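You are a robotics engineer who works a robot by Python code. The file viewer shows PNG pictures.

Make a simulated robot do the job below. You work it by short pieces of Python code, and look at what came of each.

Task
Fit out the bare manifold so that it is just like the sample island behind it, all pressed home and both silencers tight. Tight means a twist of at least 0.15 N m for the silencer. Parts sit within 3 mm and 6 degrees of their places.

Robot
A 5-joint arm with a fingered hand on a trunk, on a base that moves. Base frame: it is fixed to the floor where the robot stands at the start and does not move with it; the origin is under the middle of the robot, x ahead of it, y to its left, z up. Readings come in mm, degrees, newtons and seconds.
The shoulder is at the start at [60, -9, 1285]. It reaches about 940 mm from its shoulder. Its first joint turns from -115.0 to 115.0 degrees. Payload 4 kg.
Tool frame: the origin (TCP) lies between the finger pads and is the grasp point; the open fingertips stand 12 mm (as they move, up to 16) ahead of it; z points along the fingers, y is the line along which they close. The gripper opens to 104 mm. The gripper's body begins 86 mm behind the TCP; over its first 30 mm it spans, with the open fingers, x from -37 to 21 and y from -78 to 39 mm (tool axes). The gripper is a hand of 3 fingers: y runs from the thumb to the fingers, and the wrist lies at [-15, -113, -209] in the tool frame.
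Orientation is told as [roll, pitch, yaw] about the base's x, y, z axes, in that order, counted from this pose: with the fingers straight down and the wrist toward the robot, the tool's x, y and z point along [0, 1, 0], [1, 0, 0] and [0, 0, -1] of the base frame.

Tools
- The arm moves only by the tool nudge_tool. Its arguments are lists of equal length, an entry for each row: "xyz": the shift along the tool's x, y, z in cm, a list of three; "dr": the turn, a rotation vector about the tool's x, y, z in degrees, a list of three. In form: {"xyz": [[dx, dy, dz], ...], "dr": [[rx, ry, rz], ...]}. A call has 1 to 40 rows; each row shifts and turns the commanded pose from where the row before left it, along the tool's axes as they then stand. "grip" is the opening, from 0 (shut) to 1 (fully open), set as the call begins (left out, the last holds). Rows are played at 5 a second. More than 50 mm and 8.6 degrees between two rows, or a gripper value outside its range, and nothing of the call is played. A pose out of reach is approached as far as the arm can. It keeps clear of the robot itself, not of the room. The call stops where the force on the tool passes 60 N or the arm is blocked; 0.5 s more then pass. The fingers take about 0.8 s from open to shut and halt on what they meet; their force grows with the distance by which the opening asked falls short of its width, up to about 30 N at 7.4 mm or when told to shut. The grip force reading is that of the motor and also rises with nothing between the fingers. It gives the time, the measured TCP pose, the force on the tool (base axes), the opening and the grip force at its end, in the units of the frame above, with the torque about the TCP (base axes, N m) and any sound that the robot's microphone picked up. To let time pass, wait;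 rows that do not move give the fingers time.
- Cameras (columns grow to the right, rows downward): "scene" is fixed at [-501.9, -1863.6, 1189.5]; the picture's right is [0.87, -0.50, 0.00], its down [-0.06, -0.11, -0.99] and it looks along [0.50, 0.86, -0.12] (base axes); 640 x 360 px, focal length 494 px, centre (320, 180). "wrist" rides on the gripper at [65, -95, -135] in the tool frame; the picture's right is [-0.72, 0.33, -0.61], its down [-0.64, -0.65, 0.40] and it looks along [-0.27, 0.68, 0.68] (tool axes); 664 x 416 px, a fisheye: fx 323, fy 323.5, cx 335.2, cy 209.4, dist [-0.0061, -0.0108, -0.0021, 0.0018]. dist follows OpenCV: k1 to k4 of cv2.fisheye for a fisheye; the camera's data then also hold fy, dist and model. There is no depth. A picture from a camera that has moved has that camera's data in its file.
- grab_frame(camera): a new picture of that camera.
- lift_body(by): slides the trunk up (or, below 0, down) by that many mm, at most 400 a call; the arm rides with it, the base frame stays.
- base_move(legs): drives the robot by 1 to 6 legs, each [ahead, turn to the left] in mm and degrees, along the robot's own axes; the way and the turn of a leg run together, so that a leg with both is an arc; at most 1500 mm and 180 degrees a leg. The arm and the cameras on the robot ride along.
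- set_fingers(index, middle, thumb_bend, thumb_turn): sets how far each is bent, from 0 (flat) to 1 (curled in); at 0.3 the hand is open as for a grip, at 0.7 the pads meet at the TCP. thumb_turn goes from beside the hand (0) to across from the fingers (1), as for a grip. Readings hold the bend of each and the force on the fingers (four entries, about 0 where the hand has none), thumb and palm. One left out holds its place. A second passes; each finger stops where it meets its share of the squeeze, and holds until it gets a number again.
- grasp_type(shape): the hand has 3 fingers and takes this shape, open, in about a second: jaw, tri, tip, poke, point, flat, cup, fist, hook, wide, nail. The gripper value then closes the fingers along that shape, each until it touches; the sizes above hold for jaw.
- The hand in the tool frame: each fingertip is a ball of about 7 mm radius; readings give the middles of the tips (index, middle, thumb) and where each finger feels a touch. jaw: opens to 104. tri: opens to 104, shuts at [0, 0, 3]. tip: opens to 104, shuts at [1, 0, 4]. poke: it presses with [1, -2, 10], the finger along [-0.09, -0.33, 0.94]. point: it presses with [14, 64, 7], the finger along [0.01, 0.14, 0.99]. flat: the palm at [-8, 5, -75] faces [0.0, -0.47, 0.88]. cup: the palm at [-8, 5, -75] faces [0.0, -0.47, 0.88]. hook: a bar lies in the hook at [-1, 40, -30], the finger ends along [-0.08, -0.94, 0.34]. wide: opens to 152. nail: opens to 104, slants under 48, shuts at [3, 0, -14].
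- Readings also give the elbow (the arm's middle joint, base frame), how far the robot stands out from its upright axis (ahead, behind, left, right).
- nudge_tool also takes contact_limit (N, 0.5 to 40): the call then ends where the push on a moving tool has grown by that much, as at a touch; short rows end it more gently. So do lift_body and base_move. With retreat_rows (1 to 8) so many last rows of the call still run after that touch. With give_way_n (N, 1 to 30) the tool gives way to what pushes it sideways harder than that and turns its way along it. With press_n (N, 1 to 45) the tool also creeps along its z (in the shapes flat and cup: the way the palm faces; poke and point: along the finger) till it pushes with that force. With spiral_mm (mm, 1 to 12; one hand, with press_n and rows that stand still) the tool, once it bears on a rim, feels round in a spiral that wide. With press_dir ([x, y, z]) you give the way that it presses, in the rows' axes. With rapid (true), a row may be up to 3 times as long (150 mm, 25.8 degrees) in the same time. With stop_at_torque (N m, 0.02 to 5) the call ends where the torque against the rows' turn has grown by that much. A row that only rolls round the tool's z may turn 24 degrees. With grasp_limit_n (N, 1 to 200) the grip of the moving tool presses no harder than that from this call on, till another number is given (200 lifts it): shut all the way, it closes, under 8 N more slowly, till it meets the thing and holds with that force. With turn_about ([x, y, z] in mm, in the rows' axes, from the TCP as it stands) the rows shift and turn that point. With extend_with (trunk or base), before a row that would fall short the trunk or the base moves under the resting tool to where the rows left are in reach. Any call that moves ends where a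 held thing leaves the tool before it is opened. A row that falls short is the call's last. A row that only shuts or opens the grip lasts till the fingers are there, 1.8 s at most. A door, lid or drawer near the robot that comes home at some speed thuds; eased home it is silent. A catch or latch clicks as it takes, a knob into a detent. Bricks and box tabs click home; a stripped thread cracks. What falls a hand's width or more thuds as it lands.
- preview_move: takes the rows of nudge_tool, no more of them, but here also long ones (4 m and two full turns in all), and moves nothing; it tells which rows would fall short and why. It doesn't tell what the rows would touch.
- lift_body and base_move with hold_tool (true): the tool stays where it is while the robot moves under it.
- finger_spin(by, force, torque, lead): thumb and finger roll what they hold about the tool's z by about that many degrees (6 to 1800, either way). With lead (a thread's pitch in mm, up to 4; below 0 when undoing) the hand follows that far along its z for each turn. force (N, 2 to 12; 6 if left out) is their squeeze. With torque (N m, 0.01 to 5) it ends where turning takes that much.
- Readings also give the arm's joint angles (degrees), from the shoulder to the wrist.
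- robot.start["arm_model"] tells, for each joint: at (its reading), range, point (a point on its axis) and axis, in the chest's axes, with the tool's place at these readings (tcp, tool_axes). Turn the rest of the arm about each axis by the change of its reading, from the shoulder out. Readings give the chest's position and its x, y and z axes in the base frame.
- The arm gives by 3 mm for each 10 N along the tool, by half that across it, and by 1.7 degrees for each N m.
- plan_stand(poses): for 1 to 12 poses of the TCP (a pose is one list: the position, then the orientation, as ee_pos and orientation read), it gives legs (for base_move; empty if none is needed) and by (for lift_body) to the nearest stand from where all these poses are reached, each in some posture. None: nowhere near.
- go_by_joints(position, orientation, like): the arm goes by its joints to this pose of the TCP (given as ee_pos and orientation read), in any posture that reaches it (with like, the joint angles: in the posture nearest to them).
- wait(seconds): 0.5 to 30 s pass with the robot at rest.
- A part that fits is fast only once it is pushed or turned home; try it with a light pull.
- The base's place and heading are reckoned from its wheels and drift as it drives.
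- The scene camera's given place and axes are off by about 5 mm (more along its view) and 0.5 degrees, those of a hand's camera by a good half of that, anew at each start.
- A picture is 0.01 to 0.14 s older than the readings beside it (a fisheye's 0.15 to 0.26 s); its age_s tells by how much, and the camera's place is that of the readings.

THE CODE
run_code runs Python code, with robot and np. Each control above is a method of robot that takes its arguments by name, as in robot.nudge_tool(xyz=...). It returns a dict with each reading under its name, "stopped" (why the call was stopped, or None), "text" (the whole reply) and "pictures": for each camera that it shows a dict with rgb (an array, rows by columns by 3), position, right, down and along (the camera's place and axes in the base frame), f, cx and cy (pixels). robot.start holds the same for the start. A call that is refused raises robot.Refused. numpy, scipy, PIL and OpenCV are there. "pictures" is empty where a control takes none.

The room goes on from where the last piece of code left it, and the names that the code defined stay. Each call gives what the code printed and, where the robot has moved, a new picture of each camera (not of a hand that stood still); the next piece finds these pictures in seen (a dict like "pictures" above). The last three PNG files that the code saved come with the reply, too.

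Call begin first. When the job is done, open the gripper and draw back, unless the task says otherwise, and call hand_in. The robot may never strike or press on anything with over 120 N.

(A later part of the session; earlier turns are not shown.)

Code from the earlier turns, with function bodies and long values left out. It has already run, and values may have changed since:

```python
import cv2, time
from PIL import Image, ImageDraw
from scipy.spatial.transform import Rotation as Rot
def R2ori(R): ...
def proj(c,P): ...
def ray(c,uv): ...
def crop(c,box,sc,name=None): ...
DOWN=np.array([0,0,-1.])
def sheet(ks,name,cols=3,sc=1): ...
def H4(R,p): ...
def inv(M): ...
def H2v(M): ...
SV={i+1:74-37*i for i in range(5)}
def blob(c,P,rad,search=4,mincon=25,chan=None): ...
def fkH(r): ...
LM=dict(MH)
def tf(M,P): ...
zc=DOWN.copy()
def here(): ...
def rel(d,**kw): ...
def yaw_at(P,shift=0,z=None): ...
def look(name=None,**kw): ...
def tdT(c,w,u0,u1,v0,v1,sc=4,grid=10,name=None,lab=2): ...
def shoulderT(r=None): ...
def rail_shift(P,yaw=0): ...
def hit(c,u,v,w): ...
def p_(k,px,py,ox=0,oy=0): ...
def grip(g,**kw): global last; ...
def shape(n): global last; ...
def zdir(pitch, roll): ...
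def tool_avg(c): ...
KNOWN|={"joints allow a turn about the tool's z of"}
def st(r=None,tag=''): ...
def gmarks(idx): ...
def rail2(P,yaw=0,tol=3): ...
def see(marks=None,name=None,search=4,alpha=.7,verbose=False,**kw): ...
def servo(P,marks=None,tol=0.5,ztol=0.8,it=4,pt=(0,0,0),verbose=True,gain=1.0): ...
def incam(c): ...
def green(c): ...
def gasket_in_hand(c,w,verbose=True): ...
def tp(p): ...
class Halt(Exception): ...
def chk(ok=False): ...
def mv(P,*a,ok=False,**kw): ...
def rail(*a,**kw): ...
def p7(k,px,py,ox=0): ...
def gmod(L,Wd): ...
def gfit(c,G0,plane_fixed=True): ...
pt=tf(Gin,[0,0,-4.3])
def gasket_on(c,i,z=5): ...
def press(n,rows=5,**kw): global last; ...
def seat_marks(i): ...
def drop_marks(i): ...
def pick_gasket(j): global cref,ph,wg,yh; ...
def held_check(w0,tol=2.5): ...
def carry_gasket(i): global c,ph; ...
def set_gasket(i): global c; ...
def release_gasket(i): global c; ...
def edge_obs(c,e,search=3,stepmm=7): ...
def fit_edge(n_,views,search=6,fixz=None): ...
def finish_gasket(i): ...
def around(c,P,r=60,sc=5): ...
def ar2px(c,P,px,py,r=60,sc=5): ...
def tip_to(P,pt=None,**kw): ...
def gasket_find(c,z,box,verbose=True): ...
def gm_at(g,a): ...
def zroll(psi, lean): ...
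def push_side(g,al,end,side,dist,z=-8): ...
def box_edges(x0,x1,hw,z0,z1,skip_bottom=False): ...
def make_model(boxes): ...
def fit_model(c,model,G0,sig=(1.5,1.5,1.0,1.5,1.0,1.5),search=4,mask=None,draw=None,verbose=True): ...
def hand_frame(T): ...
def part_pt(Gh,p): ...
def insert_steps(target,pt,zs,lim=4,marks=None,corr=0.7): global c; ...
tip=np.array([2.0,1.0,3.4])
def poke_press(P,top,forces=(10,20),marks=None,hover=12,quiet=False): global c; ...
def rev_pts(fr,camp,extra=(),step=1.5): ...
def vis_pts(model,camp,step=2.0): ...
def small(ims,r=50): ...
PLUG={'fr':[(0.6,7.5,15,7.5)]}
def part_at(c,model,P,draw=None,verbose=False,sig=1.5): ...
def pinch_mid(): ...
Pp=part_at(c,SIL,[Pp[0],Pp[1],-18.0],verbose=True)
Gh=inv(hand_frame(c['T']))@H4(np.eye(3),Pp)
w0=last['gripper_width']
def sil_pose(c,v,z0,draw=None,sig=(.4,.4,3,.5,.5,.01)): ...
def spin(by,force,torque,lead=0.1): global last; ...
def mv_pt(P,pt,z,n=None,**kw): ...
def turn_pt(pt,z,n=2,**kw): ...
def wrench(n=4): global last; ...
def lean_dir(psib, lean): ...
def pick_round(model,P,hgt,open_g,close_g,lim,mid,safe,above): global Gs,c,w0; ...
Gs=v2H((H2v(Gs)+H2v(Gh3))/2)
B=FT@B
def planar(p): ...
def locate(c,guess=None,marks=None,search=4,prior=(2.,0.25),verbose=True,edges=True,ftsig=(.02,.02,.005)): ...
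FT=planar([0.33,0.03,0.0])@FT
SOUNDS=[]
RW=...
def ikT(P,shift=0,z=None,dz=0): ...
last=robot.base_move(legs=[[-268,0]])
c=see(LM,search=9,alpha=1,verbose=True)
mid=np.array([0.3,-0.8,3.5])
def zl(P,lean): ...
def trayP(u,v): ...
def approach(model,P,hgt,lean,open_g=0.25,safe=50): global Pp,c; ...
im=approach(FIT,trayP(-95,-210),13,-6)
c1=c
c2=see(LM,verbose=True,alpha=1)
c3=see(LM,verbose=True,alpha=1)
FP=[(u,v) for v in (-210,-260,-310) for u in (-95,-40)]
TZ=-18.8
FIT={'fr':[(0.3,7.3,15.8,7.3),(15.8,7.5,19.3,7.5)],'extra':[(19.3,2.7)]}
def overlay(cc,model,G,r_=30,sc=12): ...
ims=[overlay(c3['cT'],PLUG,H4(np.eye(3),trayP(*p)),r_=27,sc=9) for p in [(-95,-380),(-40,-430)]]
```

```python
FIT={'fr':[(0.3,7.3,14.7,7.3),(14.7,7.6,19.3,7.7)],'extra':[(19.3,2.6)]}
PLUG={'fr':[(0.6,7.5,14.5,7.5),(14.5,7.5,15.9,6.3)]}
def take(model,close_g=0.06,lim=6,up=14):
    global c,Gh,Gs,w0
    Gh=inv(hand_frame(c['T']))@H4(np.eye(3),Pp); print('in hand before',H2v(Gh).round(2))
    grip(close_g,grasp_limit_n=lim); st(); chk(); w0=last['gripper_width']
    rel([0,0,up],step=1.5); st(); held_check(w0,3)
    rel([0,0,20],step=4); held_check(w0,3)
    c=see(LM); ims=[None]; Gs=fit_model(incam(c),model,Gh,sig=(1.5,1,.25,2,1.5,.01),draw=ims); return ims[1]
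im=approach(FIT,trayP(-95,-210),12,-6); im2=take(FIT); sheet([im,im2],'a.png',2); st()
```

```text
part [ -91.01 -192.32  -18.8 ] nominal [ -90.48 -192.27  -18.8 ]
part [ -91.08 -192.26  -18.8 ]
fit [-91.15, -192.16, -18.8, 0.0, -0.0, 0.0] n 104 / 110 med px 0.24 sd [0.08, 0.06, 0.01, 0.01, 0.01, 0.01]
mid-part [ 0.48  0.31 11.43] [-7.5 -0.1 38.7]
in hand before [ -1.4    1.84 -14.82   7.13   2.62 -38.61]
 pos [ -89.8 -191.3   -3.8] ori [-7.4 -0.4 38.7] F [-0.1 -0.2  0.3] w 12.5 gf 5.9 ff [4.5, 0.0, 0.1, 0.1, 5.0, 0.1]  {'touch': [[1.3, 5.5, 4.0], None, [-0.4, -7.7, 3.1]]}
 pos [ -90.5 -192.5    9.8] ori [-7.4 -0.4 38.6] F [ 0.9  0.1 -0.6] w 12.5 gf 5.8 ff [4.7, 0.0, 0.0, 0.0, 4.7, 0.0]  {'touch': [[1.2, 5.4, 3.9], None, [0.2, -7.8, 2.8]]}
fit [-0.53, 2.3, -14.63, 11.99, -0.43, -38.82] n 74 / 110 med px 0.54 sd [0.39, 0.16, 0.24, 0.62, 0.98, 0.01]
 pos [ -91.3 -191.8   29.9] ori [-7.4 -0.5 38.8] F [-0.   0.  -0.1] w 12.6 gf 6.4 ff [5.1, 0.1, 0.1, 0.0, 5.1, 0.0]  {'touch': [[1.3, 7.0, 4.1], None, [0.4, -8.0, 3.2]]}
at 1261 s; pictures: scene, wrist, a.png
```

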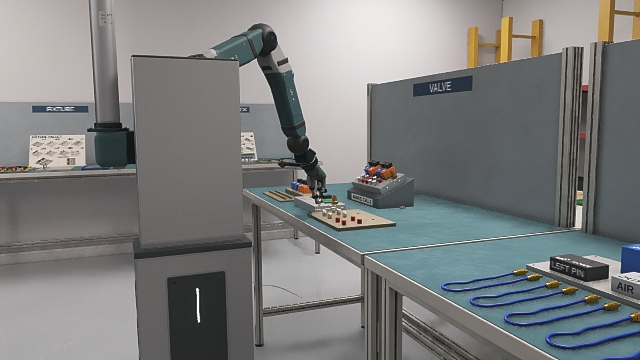

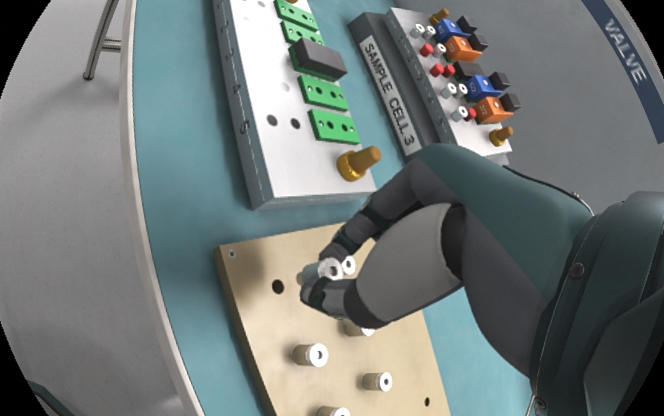

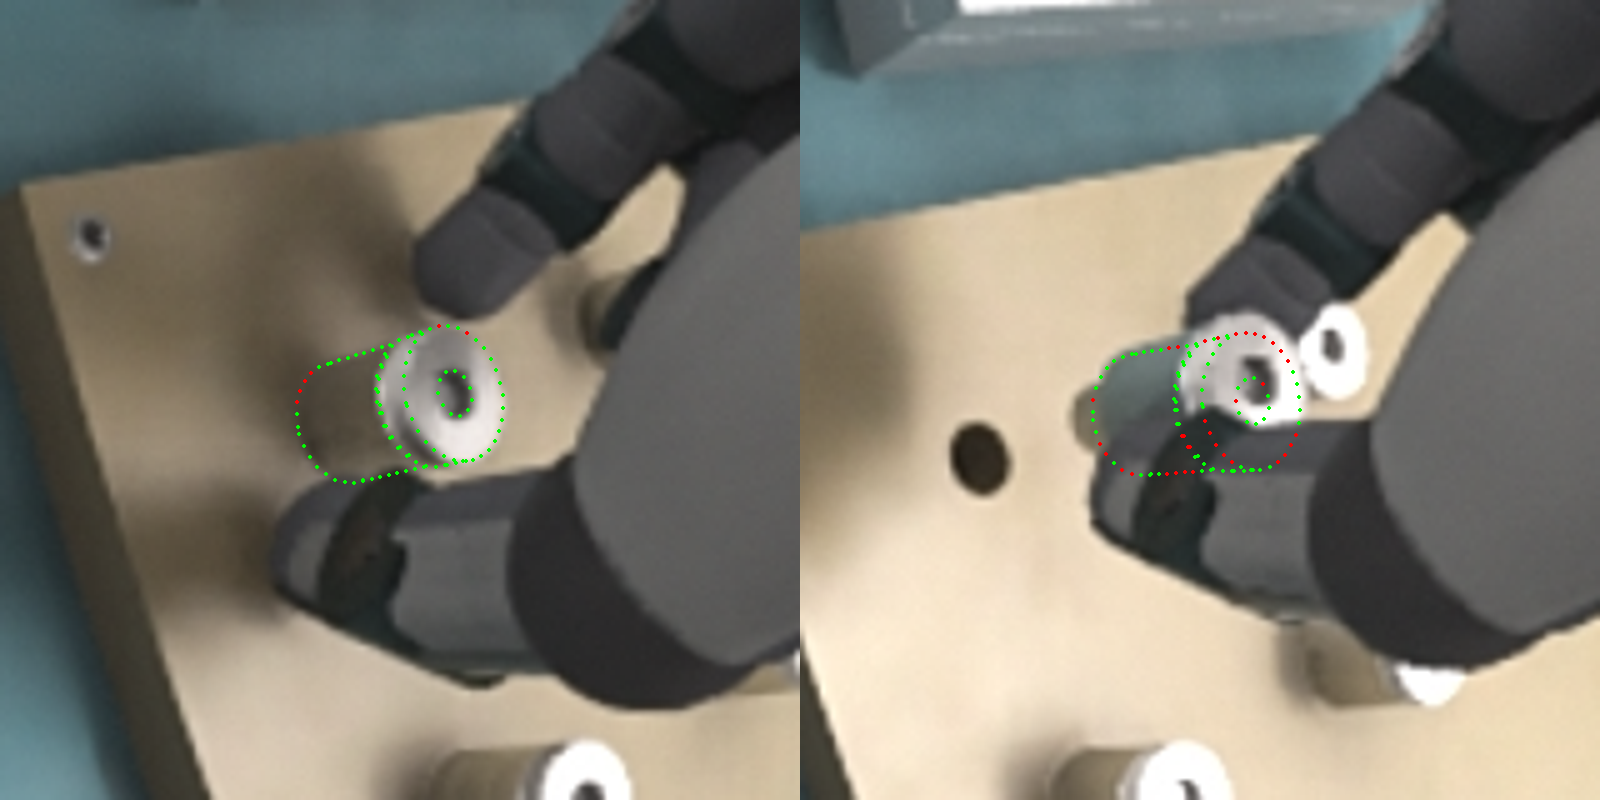

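```python
def portP(n): return np.array([-47.15 if n[0]=='r' else -71.15,SV[int(n[1])],0.])
rel([0,0,22],step=6); held_check(w0,3)
Pt=portP('r1'); mv(Pt+[0,0,52],z=zl(Pt+[0,0,20],-6),step=12); held_check(w0,3); st()
c=see(LM,verbose=True,alpha=1)
im=crop(c,(280,240,360,320),12); d=ImageDraw.Draw(im)
for k in range(0,81,10):
    d.line([(k*12,0),(k*12,960)],fill=(255,0,255)); d.line([(0,k*12),(960,k*12)],fill=(255,0,255)); d.text((k*12+2,2),str(280+k),fill=(255,0,0)); d.text((2,k*12+2),str(240+k),fill=(255,0,0))
im.save('a.png')
```

```text
pos [-54.2  73.4  48.6] ori [-7.1  0.  54.5] F [ 0.5 -1.1 -1. ] w 12.6 gf 6.2 ff [5.1, 0.0, 0.0, 0.0, 5.1, 0.0]  {'touch': [[0.7, 7.2, 4.6], None, [0.3, -7.8, 3.6]]}
loc n 5 edges ['mB', 'mF', 'mL', 'gB', 'gF', 'gR', 'vF', 'vR'] med 0.04 pos [-54.51  74.23  48.97] ori [-7.2  -0.09 54.58] corr [-0.15  0.88  1.02  0.02 -0.14  0.13 -0.    0.   -0.  ] sd [0.13 0.09 0.18]
at 1268 s; pictures: scene, wrist, a.png
```

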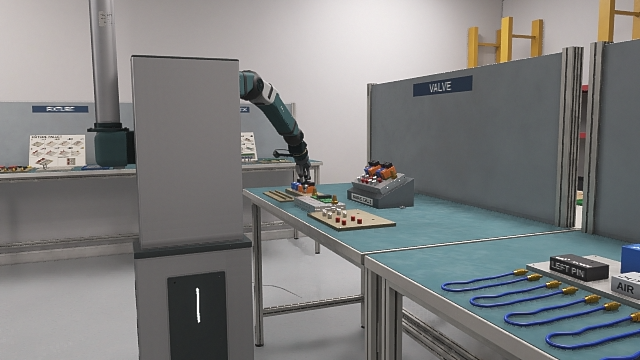

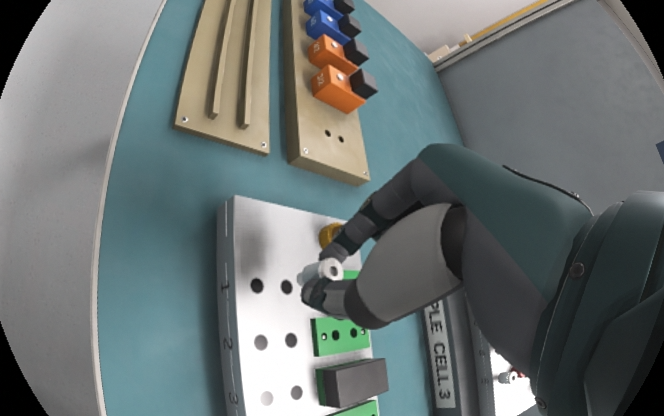

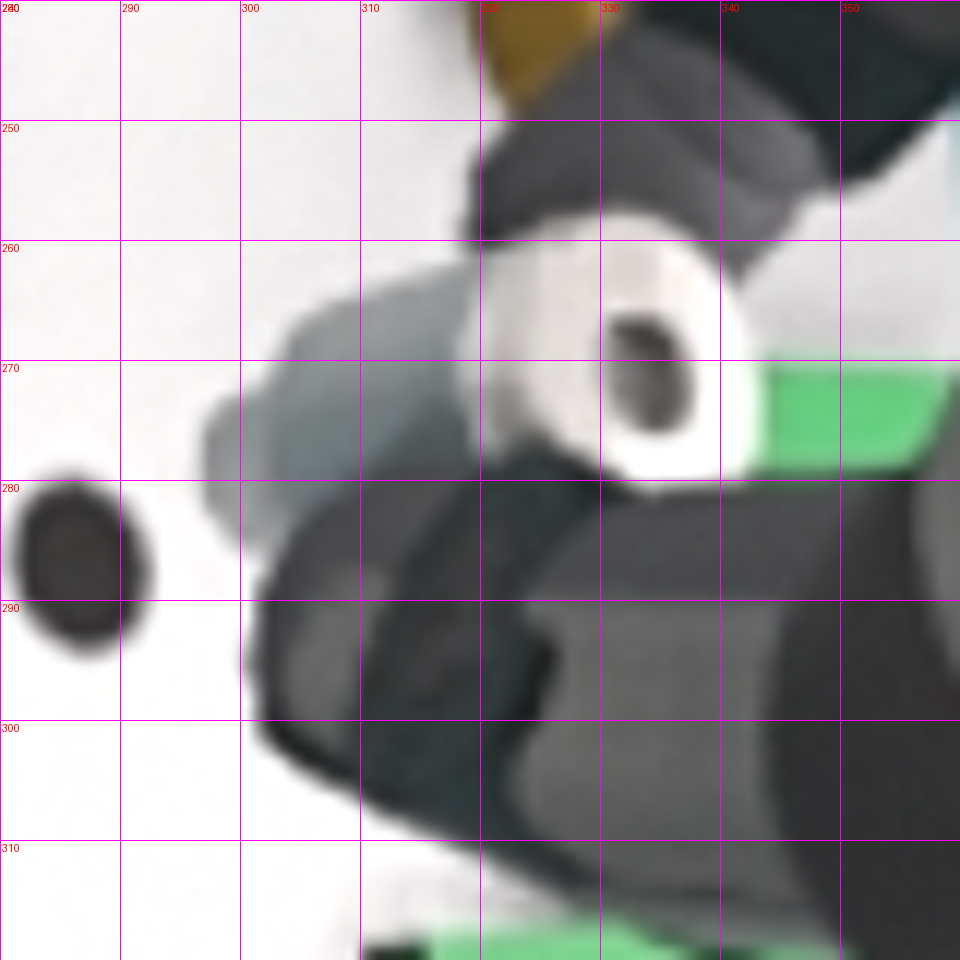

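```python
TM=np.zeros((416,664),np.uint8); cv2.fillPoly(TM,[np.array([(299,287),(304,281),(310,277),(319,276),(324,274),(329,276),(334,278),(345,277),(360,277),(360,320),(299,320)])],1); TM=TM>0
def with_stem(m,L=8,r=4): return {'fr':[(-L,r,m['fr'][0][0],r)]+m['fr'],'extra':m.get('extra',())}
def inhand(model,G0,draw=None,sig=(1.5,1.5,.3,3,2,.01),search=5):
    G=fit_model(incam(c),model,G0,sig=sig,search=search,mask=TM,verbose=False)
    G0b=G.copy(); 
    G=fit_model(incam(c),model,G,sig=(1.5,1.5,.05,3,2,.01),search=2.5,mask=TM,draw=draw)
    return G
def unyaw(G):  # same axis, but own x,y aligned with the hand frame
    a=G[:3,2]; ax=np.cross([0,0,1],a); R=Rot.from_rotvec(ax/np.linalg.norm(ax)*np.arccos(a[2])).as_matrix(); return H4(R,G[:3,3])
Gh=unyaw(Gh); print(H2v(Gh).round(2))
ims=[None]
for L in (7,8,9):
    Gs=inhand(with_stem(FIT,L),Gh); print(L,'pinch pt (tool)',part_pt(Gs,[0,0,11.4]).round(2),'tip',part_pt(Gs,[0,0,-L]).round(2))
    ims.append(overlay(incam(c),with_stem(FIT,L),Gs,r_=30,sc=9))
sheet(ims[1:],'a.png',3)
```

```text
[ -1.4    1.84 -14.82   7.45   0.11   0.  ]
fit [0.51, 2.02, -14.64, 8.78, 0.77, 0.04] n 75 / 121 med px 0.2 sd [0.21, 0.16, 0.05, 0.51, 0.71, 0.01]
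7 pinch pt (tool) [0.28 0.67 3.38] tip [ 3.09  0.42 21.56]
fit [0.4, 2.05, -14.63, 8.8, 1.17, 0.07] n 76 / 121 med px 0.2 sd [0.16, 0.12, 0.05, 0.41, 0.57, 0.01]
8 pinch pt (tool) [0.31 0.63 3.37] tip [ 3.28  0.24 22.53]
fit [0.75, 1.75, -14.71, 7.98, 0.16, 0.0] n 78 / 123 med px 0.19 sd [0.14, 0.11, 0.05, 0.39, 0.48, 0.01]
9 pinch pt (tool) [0.17 0.78 3.42] tip [ 3.    0.73 23.62]
at 1268 s; pictures: a.png
```

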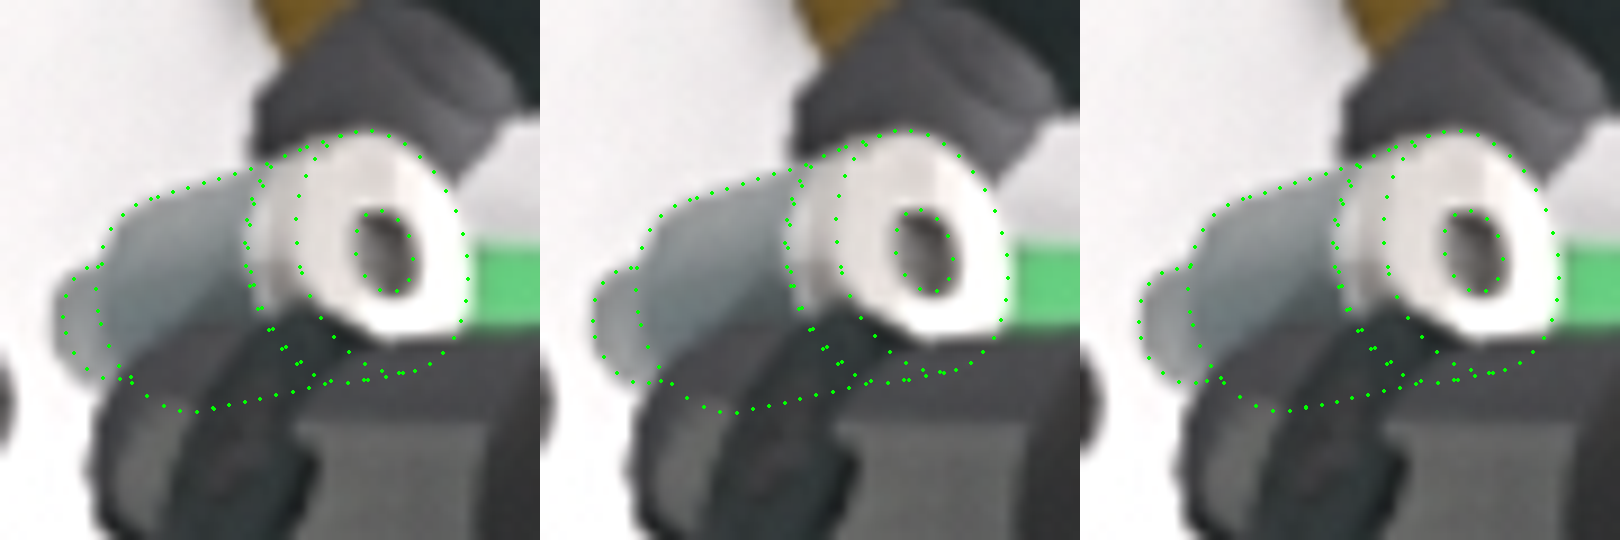

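```python
mid=np.array([0.3,0.4,3.5]); FITS=with_stem(FIT,8.6); LS=8.6
def axisT(): return (hand_frame(c['T'])@Gs)[:3,2]
def upright(pt):
    global c
    a=axisT(); tilt=np.degrees(np.arccos(a[2]))
    if tilt>1.2:
        ax=np.cross(a,[0,0,1]); R=Rot.from_rotvec(ax/np.linalg.norm(ax)*np.radians(tilt)*.9).as_matrix(); turn_pt(pt,R@zc,n=2); c=see(LM)
    print('  tilt',tilt.round(1),'->',np.degrees(axisT()[:2]).round(1))
def hover(name,model,L,ims=None):
    global c,Gs,pt
    P=portP(name); LM.pop(name,None)
    Gs=inhand(model,Gs); pt=part_pt(Gs,[0,0,-L]); upright(pt)
    e=P-tf(c['T'],pt); rel([e[0],e[1],0],step=4); c=see(LM)
    e=P+[0,0,5]-tf(c['T'],pt); rel(e,step=4); held_check(w0,3)
    c=see(LM); Gs=inhand(model,Gs,draw=ims); pt=part_pt(Gs,[0,0,-L])
    c=servo(P+[0,0,2.5],LM,tol=.4,ztol=1,pt=pt,gain=.7,verbose=False); print('  tip',(tf(c['T'],pt)-P).round(2),'yaw',R2ori(c['T'][:3,:3]).round(1),'axis',np.degrees(axisT()[:2]).round(1))
def sink(name,zs,fmax=3.0):
    global c
    P=portP(name); F0z=wrench(1)[0]
    for z in zs:
        p=tf(c['T'],pt); e=(P-p)[:2]; e=np.where(np.abs(e)>0.4,e*.5,0)
        rel([e[0],e[1],z-p[2]],step=1.0,hold=3,ok=True); F=B[:3,:3]@np.array(last['mean force'])-F0z
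        c=see(LM); print('  tip',(tf(c['T'],pt)-P).round(2),'F',F.round(1),'w',last['gripper_width'],last['stopped'])
        if last['stopped'] or np.linalg.norm(F)>fmax or abs(last['gripper_width']-w0)>2.5: return False
    return True
ims=[None]; hover('r1',FITS,LS,ims); ims.append(crop(c,(260,220,380,340),7)); sheet(ims[1:],'a.png',2)
```

```text
fit [0.6, 1.9, -14.61, 8.35, 0.39, 0.02] n 76 / 123 med px 0.21 sd [0.15, 0.12, 0.05, 0.39, 0.54, 0.01]
  tilt 1.2 -> [ 1.1 -0.4]
fit [0.45, 2.02, -14.51, 8.38, 0.48, 0.02] n 76 / 123 med px 0.22 sd [0.17, 0.12, 0.05, 0.4, 0.57, 0.01]
  tip [-0.01  0.15  2.26] yaw [-7.4  0.  54.4] axis [ 1.1 -0.2]
Traceback (most recent call last):
  File "code121", line 26, in <module>
    ims=[None]; hover('r1',FITS,LS,ims); ims.append(crop(c,(260,220,380,340),7)); sheet(ims[1:],'a.png',2)
                                                                                  ~~~~~^^^^^^^^^^^^^^^^^^^
  File "code14", line 8, in sheet
    a=np.vstack([np.hstack(ims[i:i+cols]) for i in range(0,len(ims),cols)])
                 ~~~~~~~~~^^^^^^^^^^^^^^^
ValueError: all the input array dimensions except for the concatenation axis must match exactly, but along dimension 0, the array at index 0 has size 800 and the array at index 1 has size 840
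at 1275 s; pictures: scene, wrist
```

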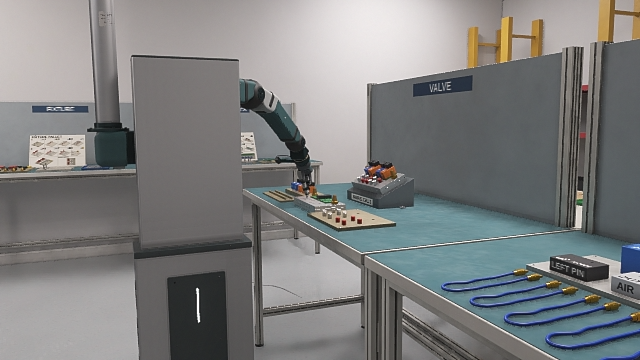

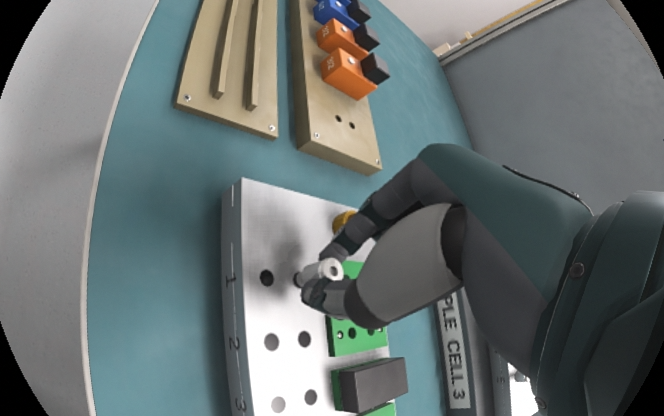

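```python
def zoom(): return crop(c,(270,230,370,330),8)
ims=[zoom()]; ok=sink('r1',[0.3,-1.5,-3,-4.5,-6,-7.5]); ims.append(zoom()); sheet(ims,'a.png',2); st(); print(ok,SOUNDS)
```

```text
tip [0.08 0.21 1.07] F [-0.3  0.1 -0.1] w 12.6 None
  tip [ 0.32 -0.64 -1.52] F [-0.3  0.1 -0.1] w 12.6 None
  tip [ 0.1   0.5  -2.98] F [ 0.3  0.1 -0.4] w 12.6 None
  tip [ 0.15  0.05 -4.51] F [ 0.5  0.2 -0.3] w 12.6 None
  tip [-0.45  0.09 -6.7 ] F [ 0.9 -0.1 -0.1] w 12.6 None
  tip [-0.1  -0.04 -7.33] F [0.8 0.8 0.3] w 12.6 None
 pos [-47.4  73.6  15.6] ori [-7.3 -0.2 54.4] F [0.6 0.6 0.2] w 12.6 gf 5.5 ff [5.4, 0.1, 0.1, 0.0, 4.5, 0.0]  {'touch': [[0.6, 7.4, 3.7], None, [-0.1, -8.5, 2.1]]}
True []
at 1285 s; pictures: scene, wrist, a.png
```

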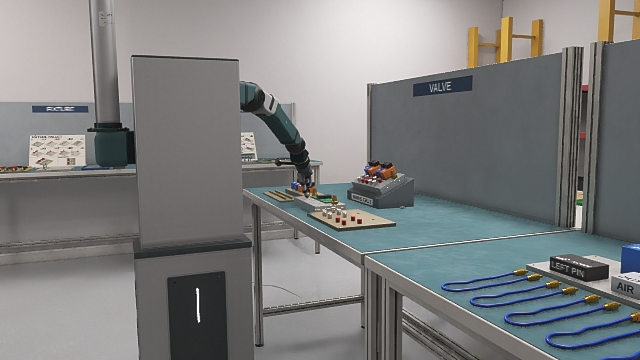

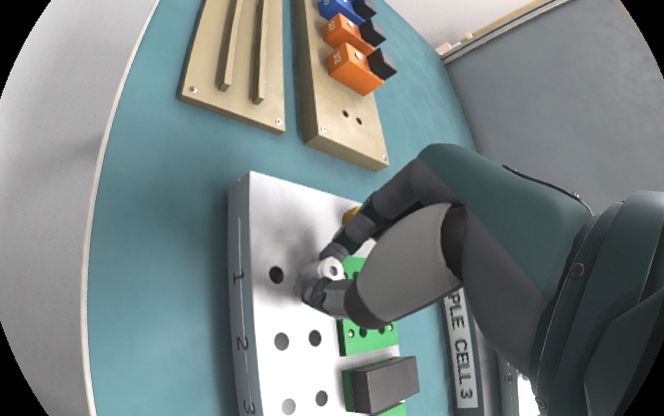

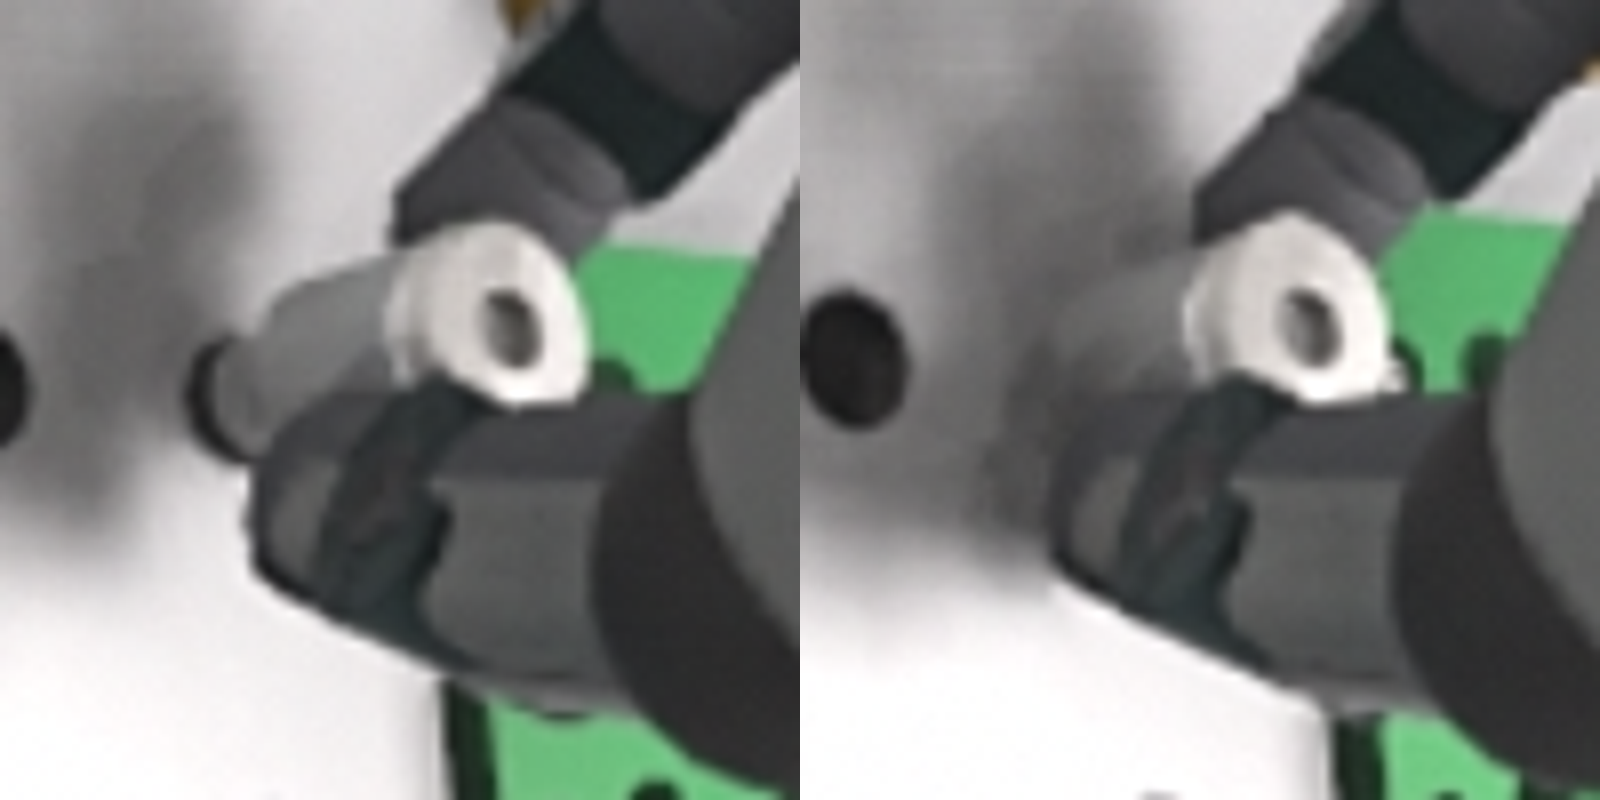

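```python
ok=sink('r1',[-8.3,-9.2,-10],fmax=6); st(); print(ok,SOUNDS); ims=[zoom()]; sheet(ims,'a.png',1)
```

```text
tip [-0.04  0.02 -7.3 ] F [-0.5  0.1  0.5] w 12.6 None
  tip [  0.04  -0.3  -10.32] F [-0.2  0.2  0.8] w 12.6 None
  tip [ 0.16 -0.16 -9.75] F [-0.4  0.  -0.2] w 12.6 None
 pos [-47.1  73.5  13.7] ori [-7.2 -0.1 54.4] F [ 0.2  0.7 -0.8] w 12.6 gf 6.3 ff [5.3, 0.1, 0.1, 0.1, 4.6, 0.1]  {'touch': [[0.7, 6.8, 3.7], None, [-0.7, -8.1, 2.0]]}
True []
at 1290 s; pictures: scene, wrist, a.png
```

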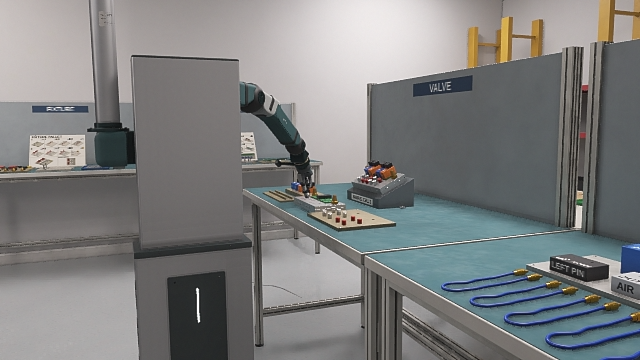

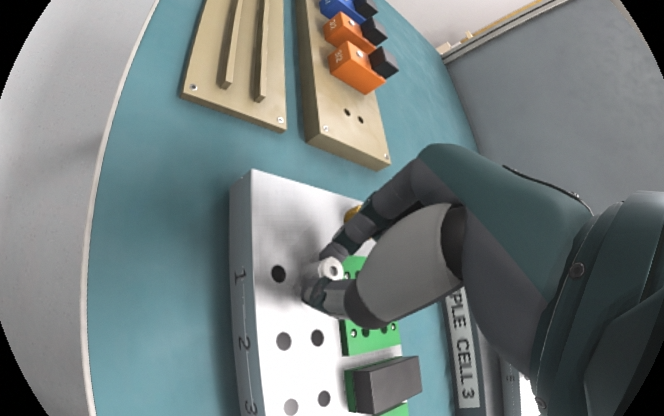

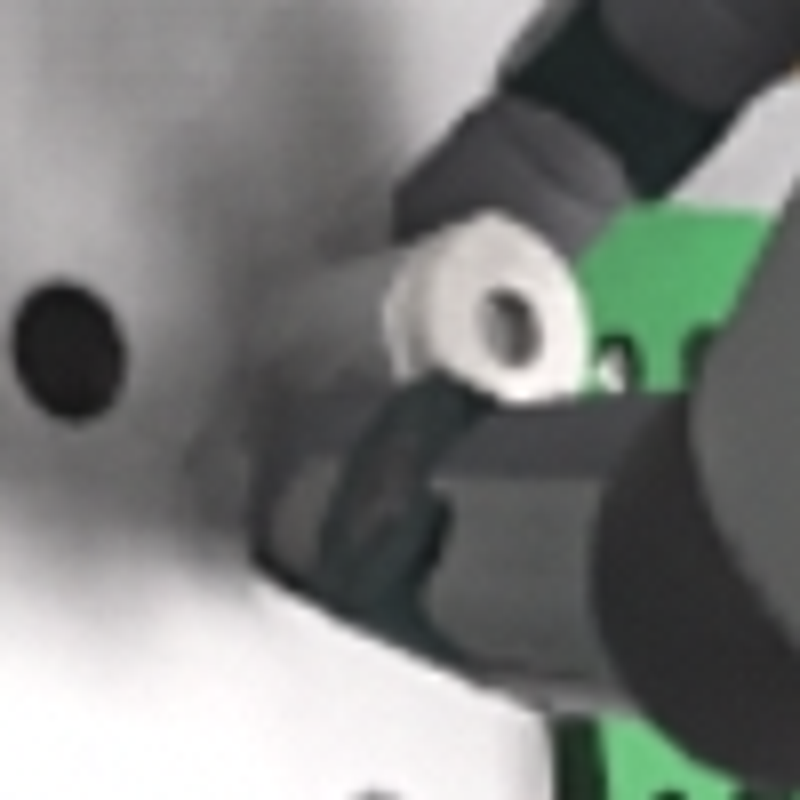

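```python
ok=sink('r1',[-11,-12,-13],fmax=5); st(); print(ok,SOUNDS); ims=[zoom()]; sheet(ims,'a.png',1)
```

```text
tip [  0.26  -0.04 -10.64] F [-0.6 -0.4  0.7] w 12.6 None
  tip [  0.35   0.07 -11.06] F [-0.6 -0.4  2.4] w 12.6 None
  tip [  0.62   0.55 -11.61] F [-1.4 -0.9  6.8] w 12.7 None
 pos [-46.7  74.   11.4] ori [-7.2 -0.2 54.4] F [-0.5 -0.6  6.4] w 12.7 gf 6.0 ff [6.3, 0.0, 0.0, 0.0, 7.1, 0.0]  {'touch': [[1.4, 8.5, 5.1], None, [0.6, -9.8, 3.5]]}
False []
at 1296 s; pictures: scene, wrist, a.png
```

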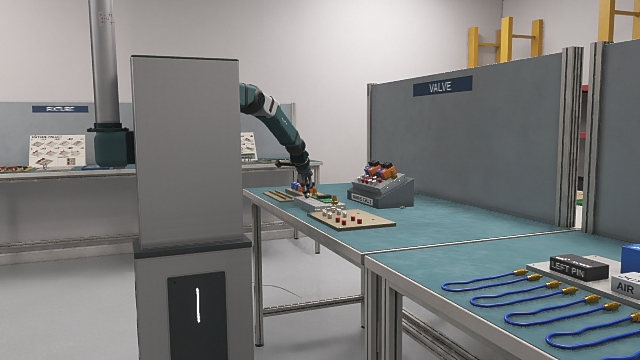

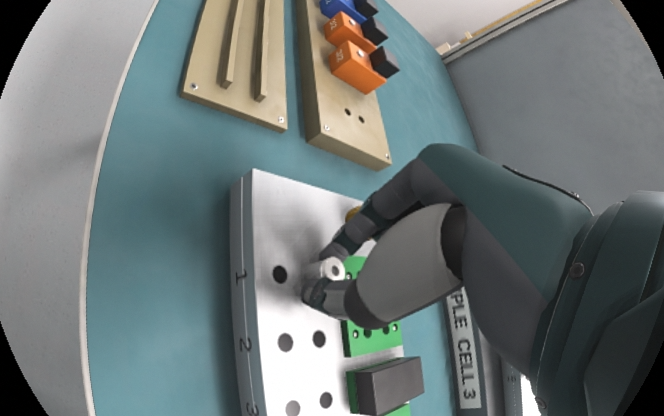

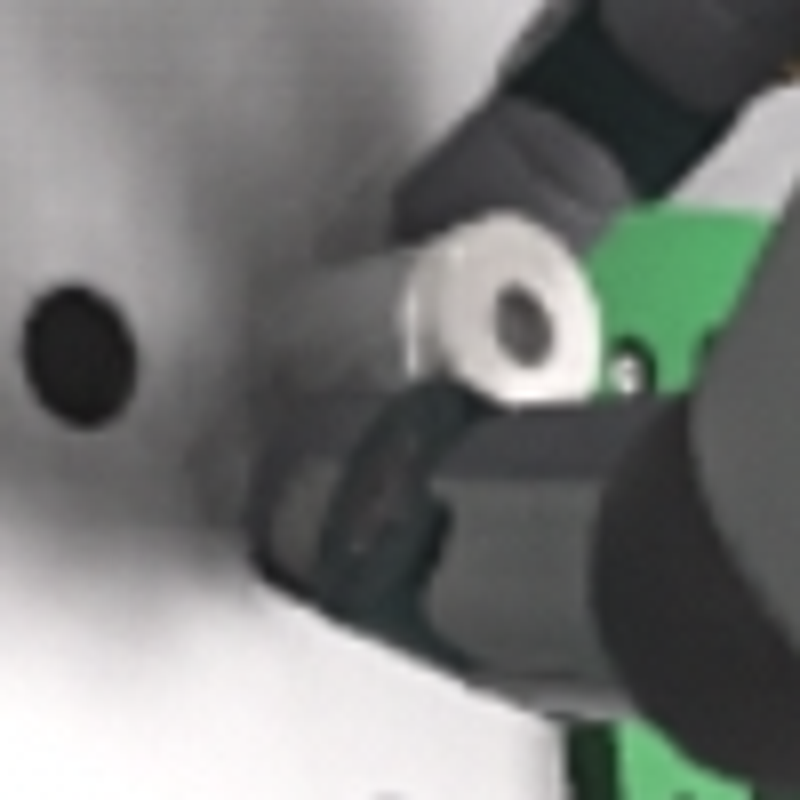

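```python
def release(open_g=0.24,up=40):
    global c
    rel([0,0,1.0]); grip(open_g); st(); rel([0,0,16],step=2.5); rel([0,0,up-16],step=8); c=see(LM,alpha=1)
def seat(name,model,draw=None,z0=0.5,cc=None):
    G=fit_model((cc or c)['cT'],model,H4(np.eye(3),portP(name)+[0,0,z0]),sig=(.1,.1,3,.3,.3,.01),draw=draw,verbose=False,search=4); return G[2,3].round(2)
release(); ims=[None]; print('base z',seat('r1',FIT,ims))
shape('poke'); print(tip,last['fingertips'])
mv(here()[:3,3]+[0,0,5],z=DOWN)
poke_press(portP('r1')[:2],19.3,forces=(10,20,30)); print(SOUNDS)
rel([-15,-25,15],step=10); c=see(LM,alpha=1); print('base z',seat('r1',FIT,ims)); sheet(ims[1:],'a.png',2)
```

```text
pos [-46.7  73.9  11. ] ori [-7.2 -0.2 54.4] F [-0.2 -0.1  3.7] w 31.7 gf 6.0 ff [3.0, 0.0, 0.0, 0.1, 0.2, 0.0]  {'touch': [[2.9, 24.1, 11.9], None, None]}
 pos [-46.7  73.9  12.9] ori [-7.2 -0.2 54.4] F [0.4 0.1 1.1] w 23.8 gf 0.0 ff [1.3, 0.0, 0.0, 0.1, 0.0, 0.1] STOP stopped in row 3: the held thing left the tool; the commanded pose is now the measured one {'touch': [[2.6, 21.0, 11.3], None, None]}
Traceback (most recent call last):
  File "code125", line 3, in release
    rel([0,0,1.0]); grip(open_g); st(); rel([0,0,16],step=2.5); rel([0,0,up-16],step=8); c=see(LM,alpha=1)
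                                        ~~~^^^^^^^^^^^^^^^^^^^
  File "code18", line 50, in rel
    p=here()[:3,3]; return mv(p+np.array(d,float),frm=p,**kw)
                           ~~^^^^^^^^^^^^^^^^^^^^^^^^^^^^^^^^
  File "code36", line 7, in mv
    r=_mv(P,*a,**kw); chk(ok); return r
                      ~~~^^^^
  File "code36", line 4, in chk
    if last['stopped'] and not ok: raise Halt(last['stopped'])
                                   ^^^^^^^^^^^^^^^^^^^^^^^^^^^
Halt: stopped in row 3: the held thing left the tool; the commanded pose is now the measured one
at 1298 s; pictures: scene, wrist
```

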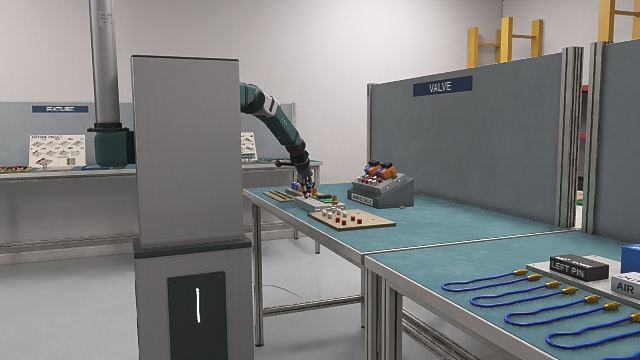

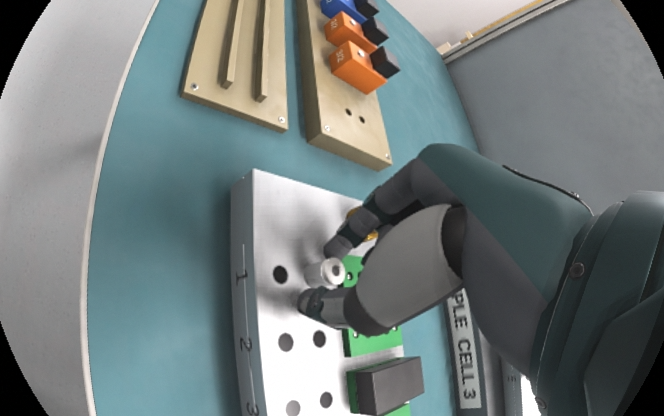

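```python
rel([0,0,16],step=2.5,ok=True); rel([0,0,24],step=8); c=see(LM,alpha=1); st()
ims=[None]; print('base z',seat('r1',FIT,ims))
shape('poke'); print(tip,last['fingertips'])
mv(here()[:3,3]+[0,0,5],z=DOWN)
poke_press(portP('r1')[:2],19.3,forces=(10,20,30)); print(SOUNDS)
rel([-15,-25,15],step=10); c=see(LM,alpha=1); print('base z',seat('r1',FIT,ims)); sheet(ims[1:],'a.png',2)
```

```text
pos [-47.6  74.1  50.8] ori [-7.2 -0.2 54.4] F [0.  0.4 0. ] w 24.5 gf 0.0 ff [0.0, 0.1, 0.0, 0.1, 0.0, 0.0]  
base z -0.59
[2.  1.  3.4] [[2.4, 7.1, 5.5], [-9.4, -2.2, -42.2], [11.5, 1.5, -38.6]]
 pos [-47.2  72.8  28.8] ori [-1.3  0.  46.2] F [-0.6  0.3  0.5] w 0.1 gf 0.1 ff [0.5, 0.0, 0.0, 0.1, 0.0, 0.0] STOP stopped in row 12: the force on the tool changed by as much as was asked; the commanded po {'touch': [[5.4, 3.6, 11.0], None, None]}
   ('touch', True, [-48.1, 74.0, 26.2], np.float64(29.4))
   (10, 9.0, None, None, [-48.4, 74.1, 25.6], np.float64(28.4))
   (20, 19.9, None, None, [-49.0, 74.0, 25.6], np.float64(28.8))
   (30, 30.3, None, None, [-49.2, 74.0, 26.5], np.float64(28.5))
[]
base z -0.46
at 1320 s; pictures: scene, wrist, a.png
```

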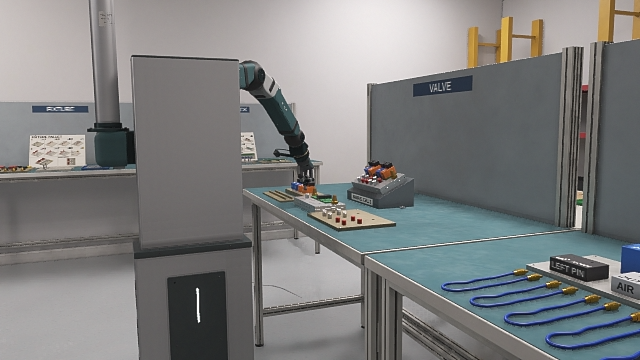

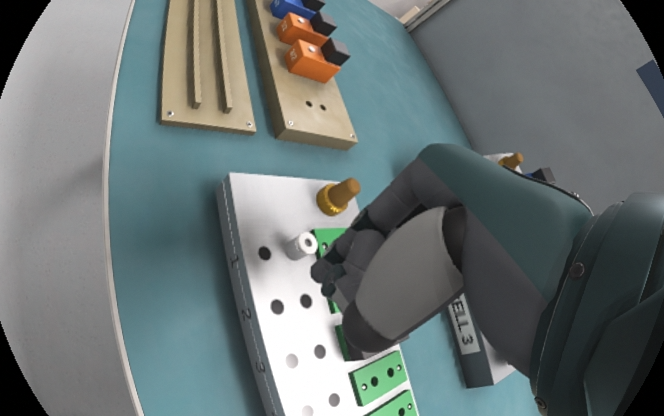

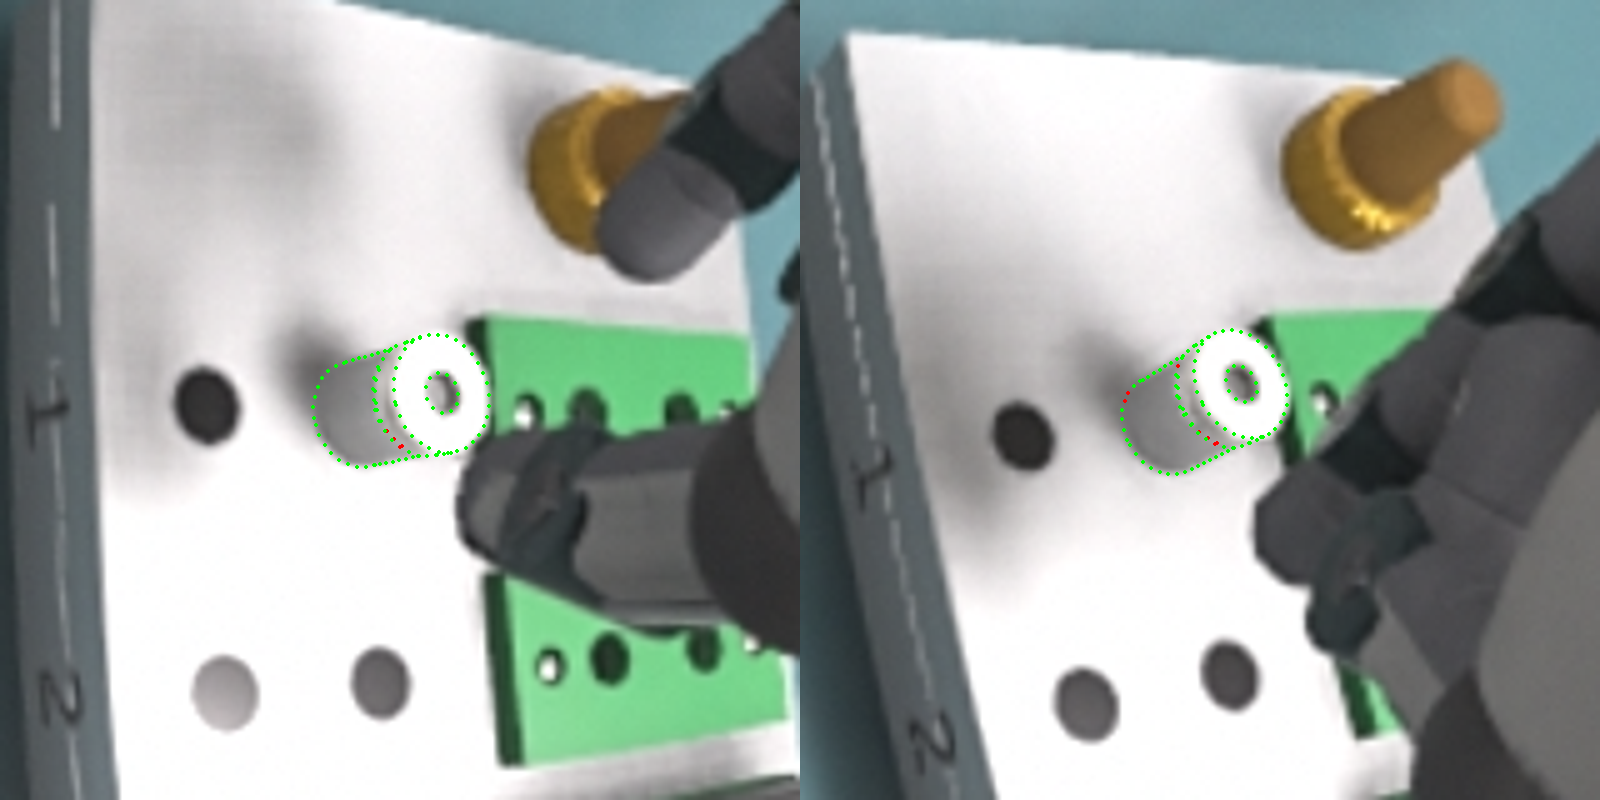

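```python
print(type(robot), hasattr(robot,'_inner'), poke_press.__globals__['robot'] is robot)
print(last['text']); print(KNOWN)
```

```text
<class '__main__.Robot'> False True
clock: 1320.1
ee_pos: [459.5, -107.3, 936.2]
orientation: [-1.2, -0.5, 36.2]
ft_force: [1.2, 0.0, 0.1]
mean force: [-0.05, 0.14, -0.08]
moment: [0.03, 0.05, -0.02]
gripper_width: 0.1
grip_force: 0.1
shape: poke
bend: [0.71, 0.93, 1.0, 1.0]
finger forces: [0.0, 0.0, 0.0, 0.1, 0.0, 0.0]
fingertips: [[1.8, -0.3, 2.8], [-8.6, -3.9, -47.0], [6.1, -2.8, -40.7]]
joint angles: [48.3, 72.8, 0.0, 58.2, 0.0, 11.5, -2.0]
elbow: [134.3, -350.4, 1350.9]
trunk travel left (down, up): [-799.0, 191.0]
robot x, y, heading: [-150.6, -600.0, 83.0]
stands out: [607.0, 286.0, 326.0, 589.0]
chest position: [-151.6, -599.7, 1285.6]
chest axes: [[0.1236, 0.9923, -0.0001], [-0.9923, 0.1236, 0.0001], [0.0001, 0.0001, 1.0]]
{'trunk travel left (down, up)', 'arm_model', 'text', 'stopped', 'orientation', 'elbow', 'ee_pos', 'joint angles', 'bend', 'robot x, y, heading', 'moment', 'shape', "joints allow a turn about the tool's z of", 'stands out', 'gripper_width', 'chest position', 'fingertips', 'grip_force', 'finger forces', 'pictures', 'clock', 'chest axes', 'ft_force', 'mean force'}
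at 1320 s; pictures: none, as the robot has not moved
```

```python
def on():
    global robot
    if not hasattr(robot,'_inner'): robot=RW(robot)
on()
def pull_test(name,model,hgt,lean=-6,lim=6):
    global c,Pp
    P=portP(name)
    if last['shape']!='tip': shape('tip')
    if abs(last['gripper_width']-26)>3: grip(0.25)
    mv_pt(P+[0,0,42],mid,zl(P+[0,0,hgt],lean),step=12); c=servo(P+[0,0,34],LM,tol=.7,ztol=2,pt=mid,verbose=False)
    tip_to(P+[0,0,hgt+.8],pt=mid,step=3,contact_limit=3); c=servo(P+[0,0,hgt],LM,tol=.5,ztol=.7,pt=mid,gain=.8,verbose=False)
    F0z=wrench(2)[0]; grip(0.06,grasp_limit_n=lim); st(); z0=see(LM)['T'][2,3]
    for k in range(4):
        rel([0,0,0.9],hold=3,ok=True); F=B[:3,:3]@np.array(last['mean force'])-F0z; c=see(LM,alpha=0); print('  dz',(c['T'][2,3]-z0).round(2),'F',F.round(1),last['gripper_width'],last['stopped'])
        if F[2]<-3 or last['stopped']: break
    return F[2]
pull_test('r1',FIT,12.5); sheet([zoom()],'a.png',1)
```

```text
pos [-47.1  74.1  16.1] ori [-7.2  0.1 54.2] F [0.1 0.6 0.1] w 12.7 gf 6.1 ff [5.7, 0.1, 0.0, 0.0, 4.1, 0.0]  {'touch': [[0.7, 7.0, 3.5], None, [0.5, -6.9, 1.4]]}
  dz 0.29 F [ 1.3  2.3 -0.3] 12.3 None
  dz 0.75 F [ 1.3  0.7 -1.3] 12.2 None
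  dz 1.53 F [ 0.6 -0.  -2.3] 9.6 None
  dz 2.94 F [-0.2  0.2 -3.9] 11.3 None
at 1339 s; pictures: scene, wrist, a.png
```

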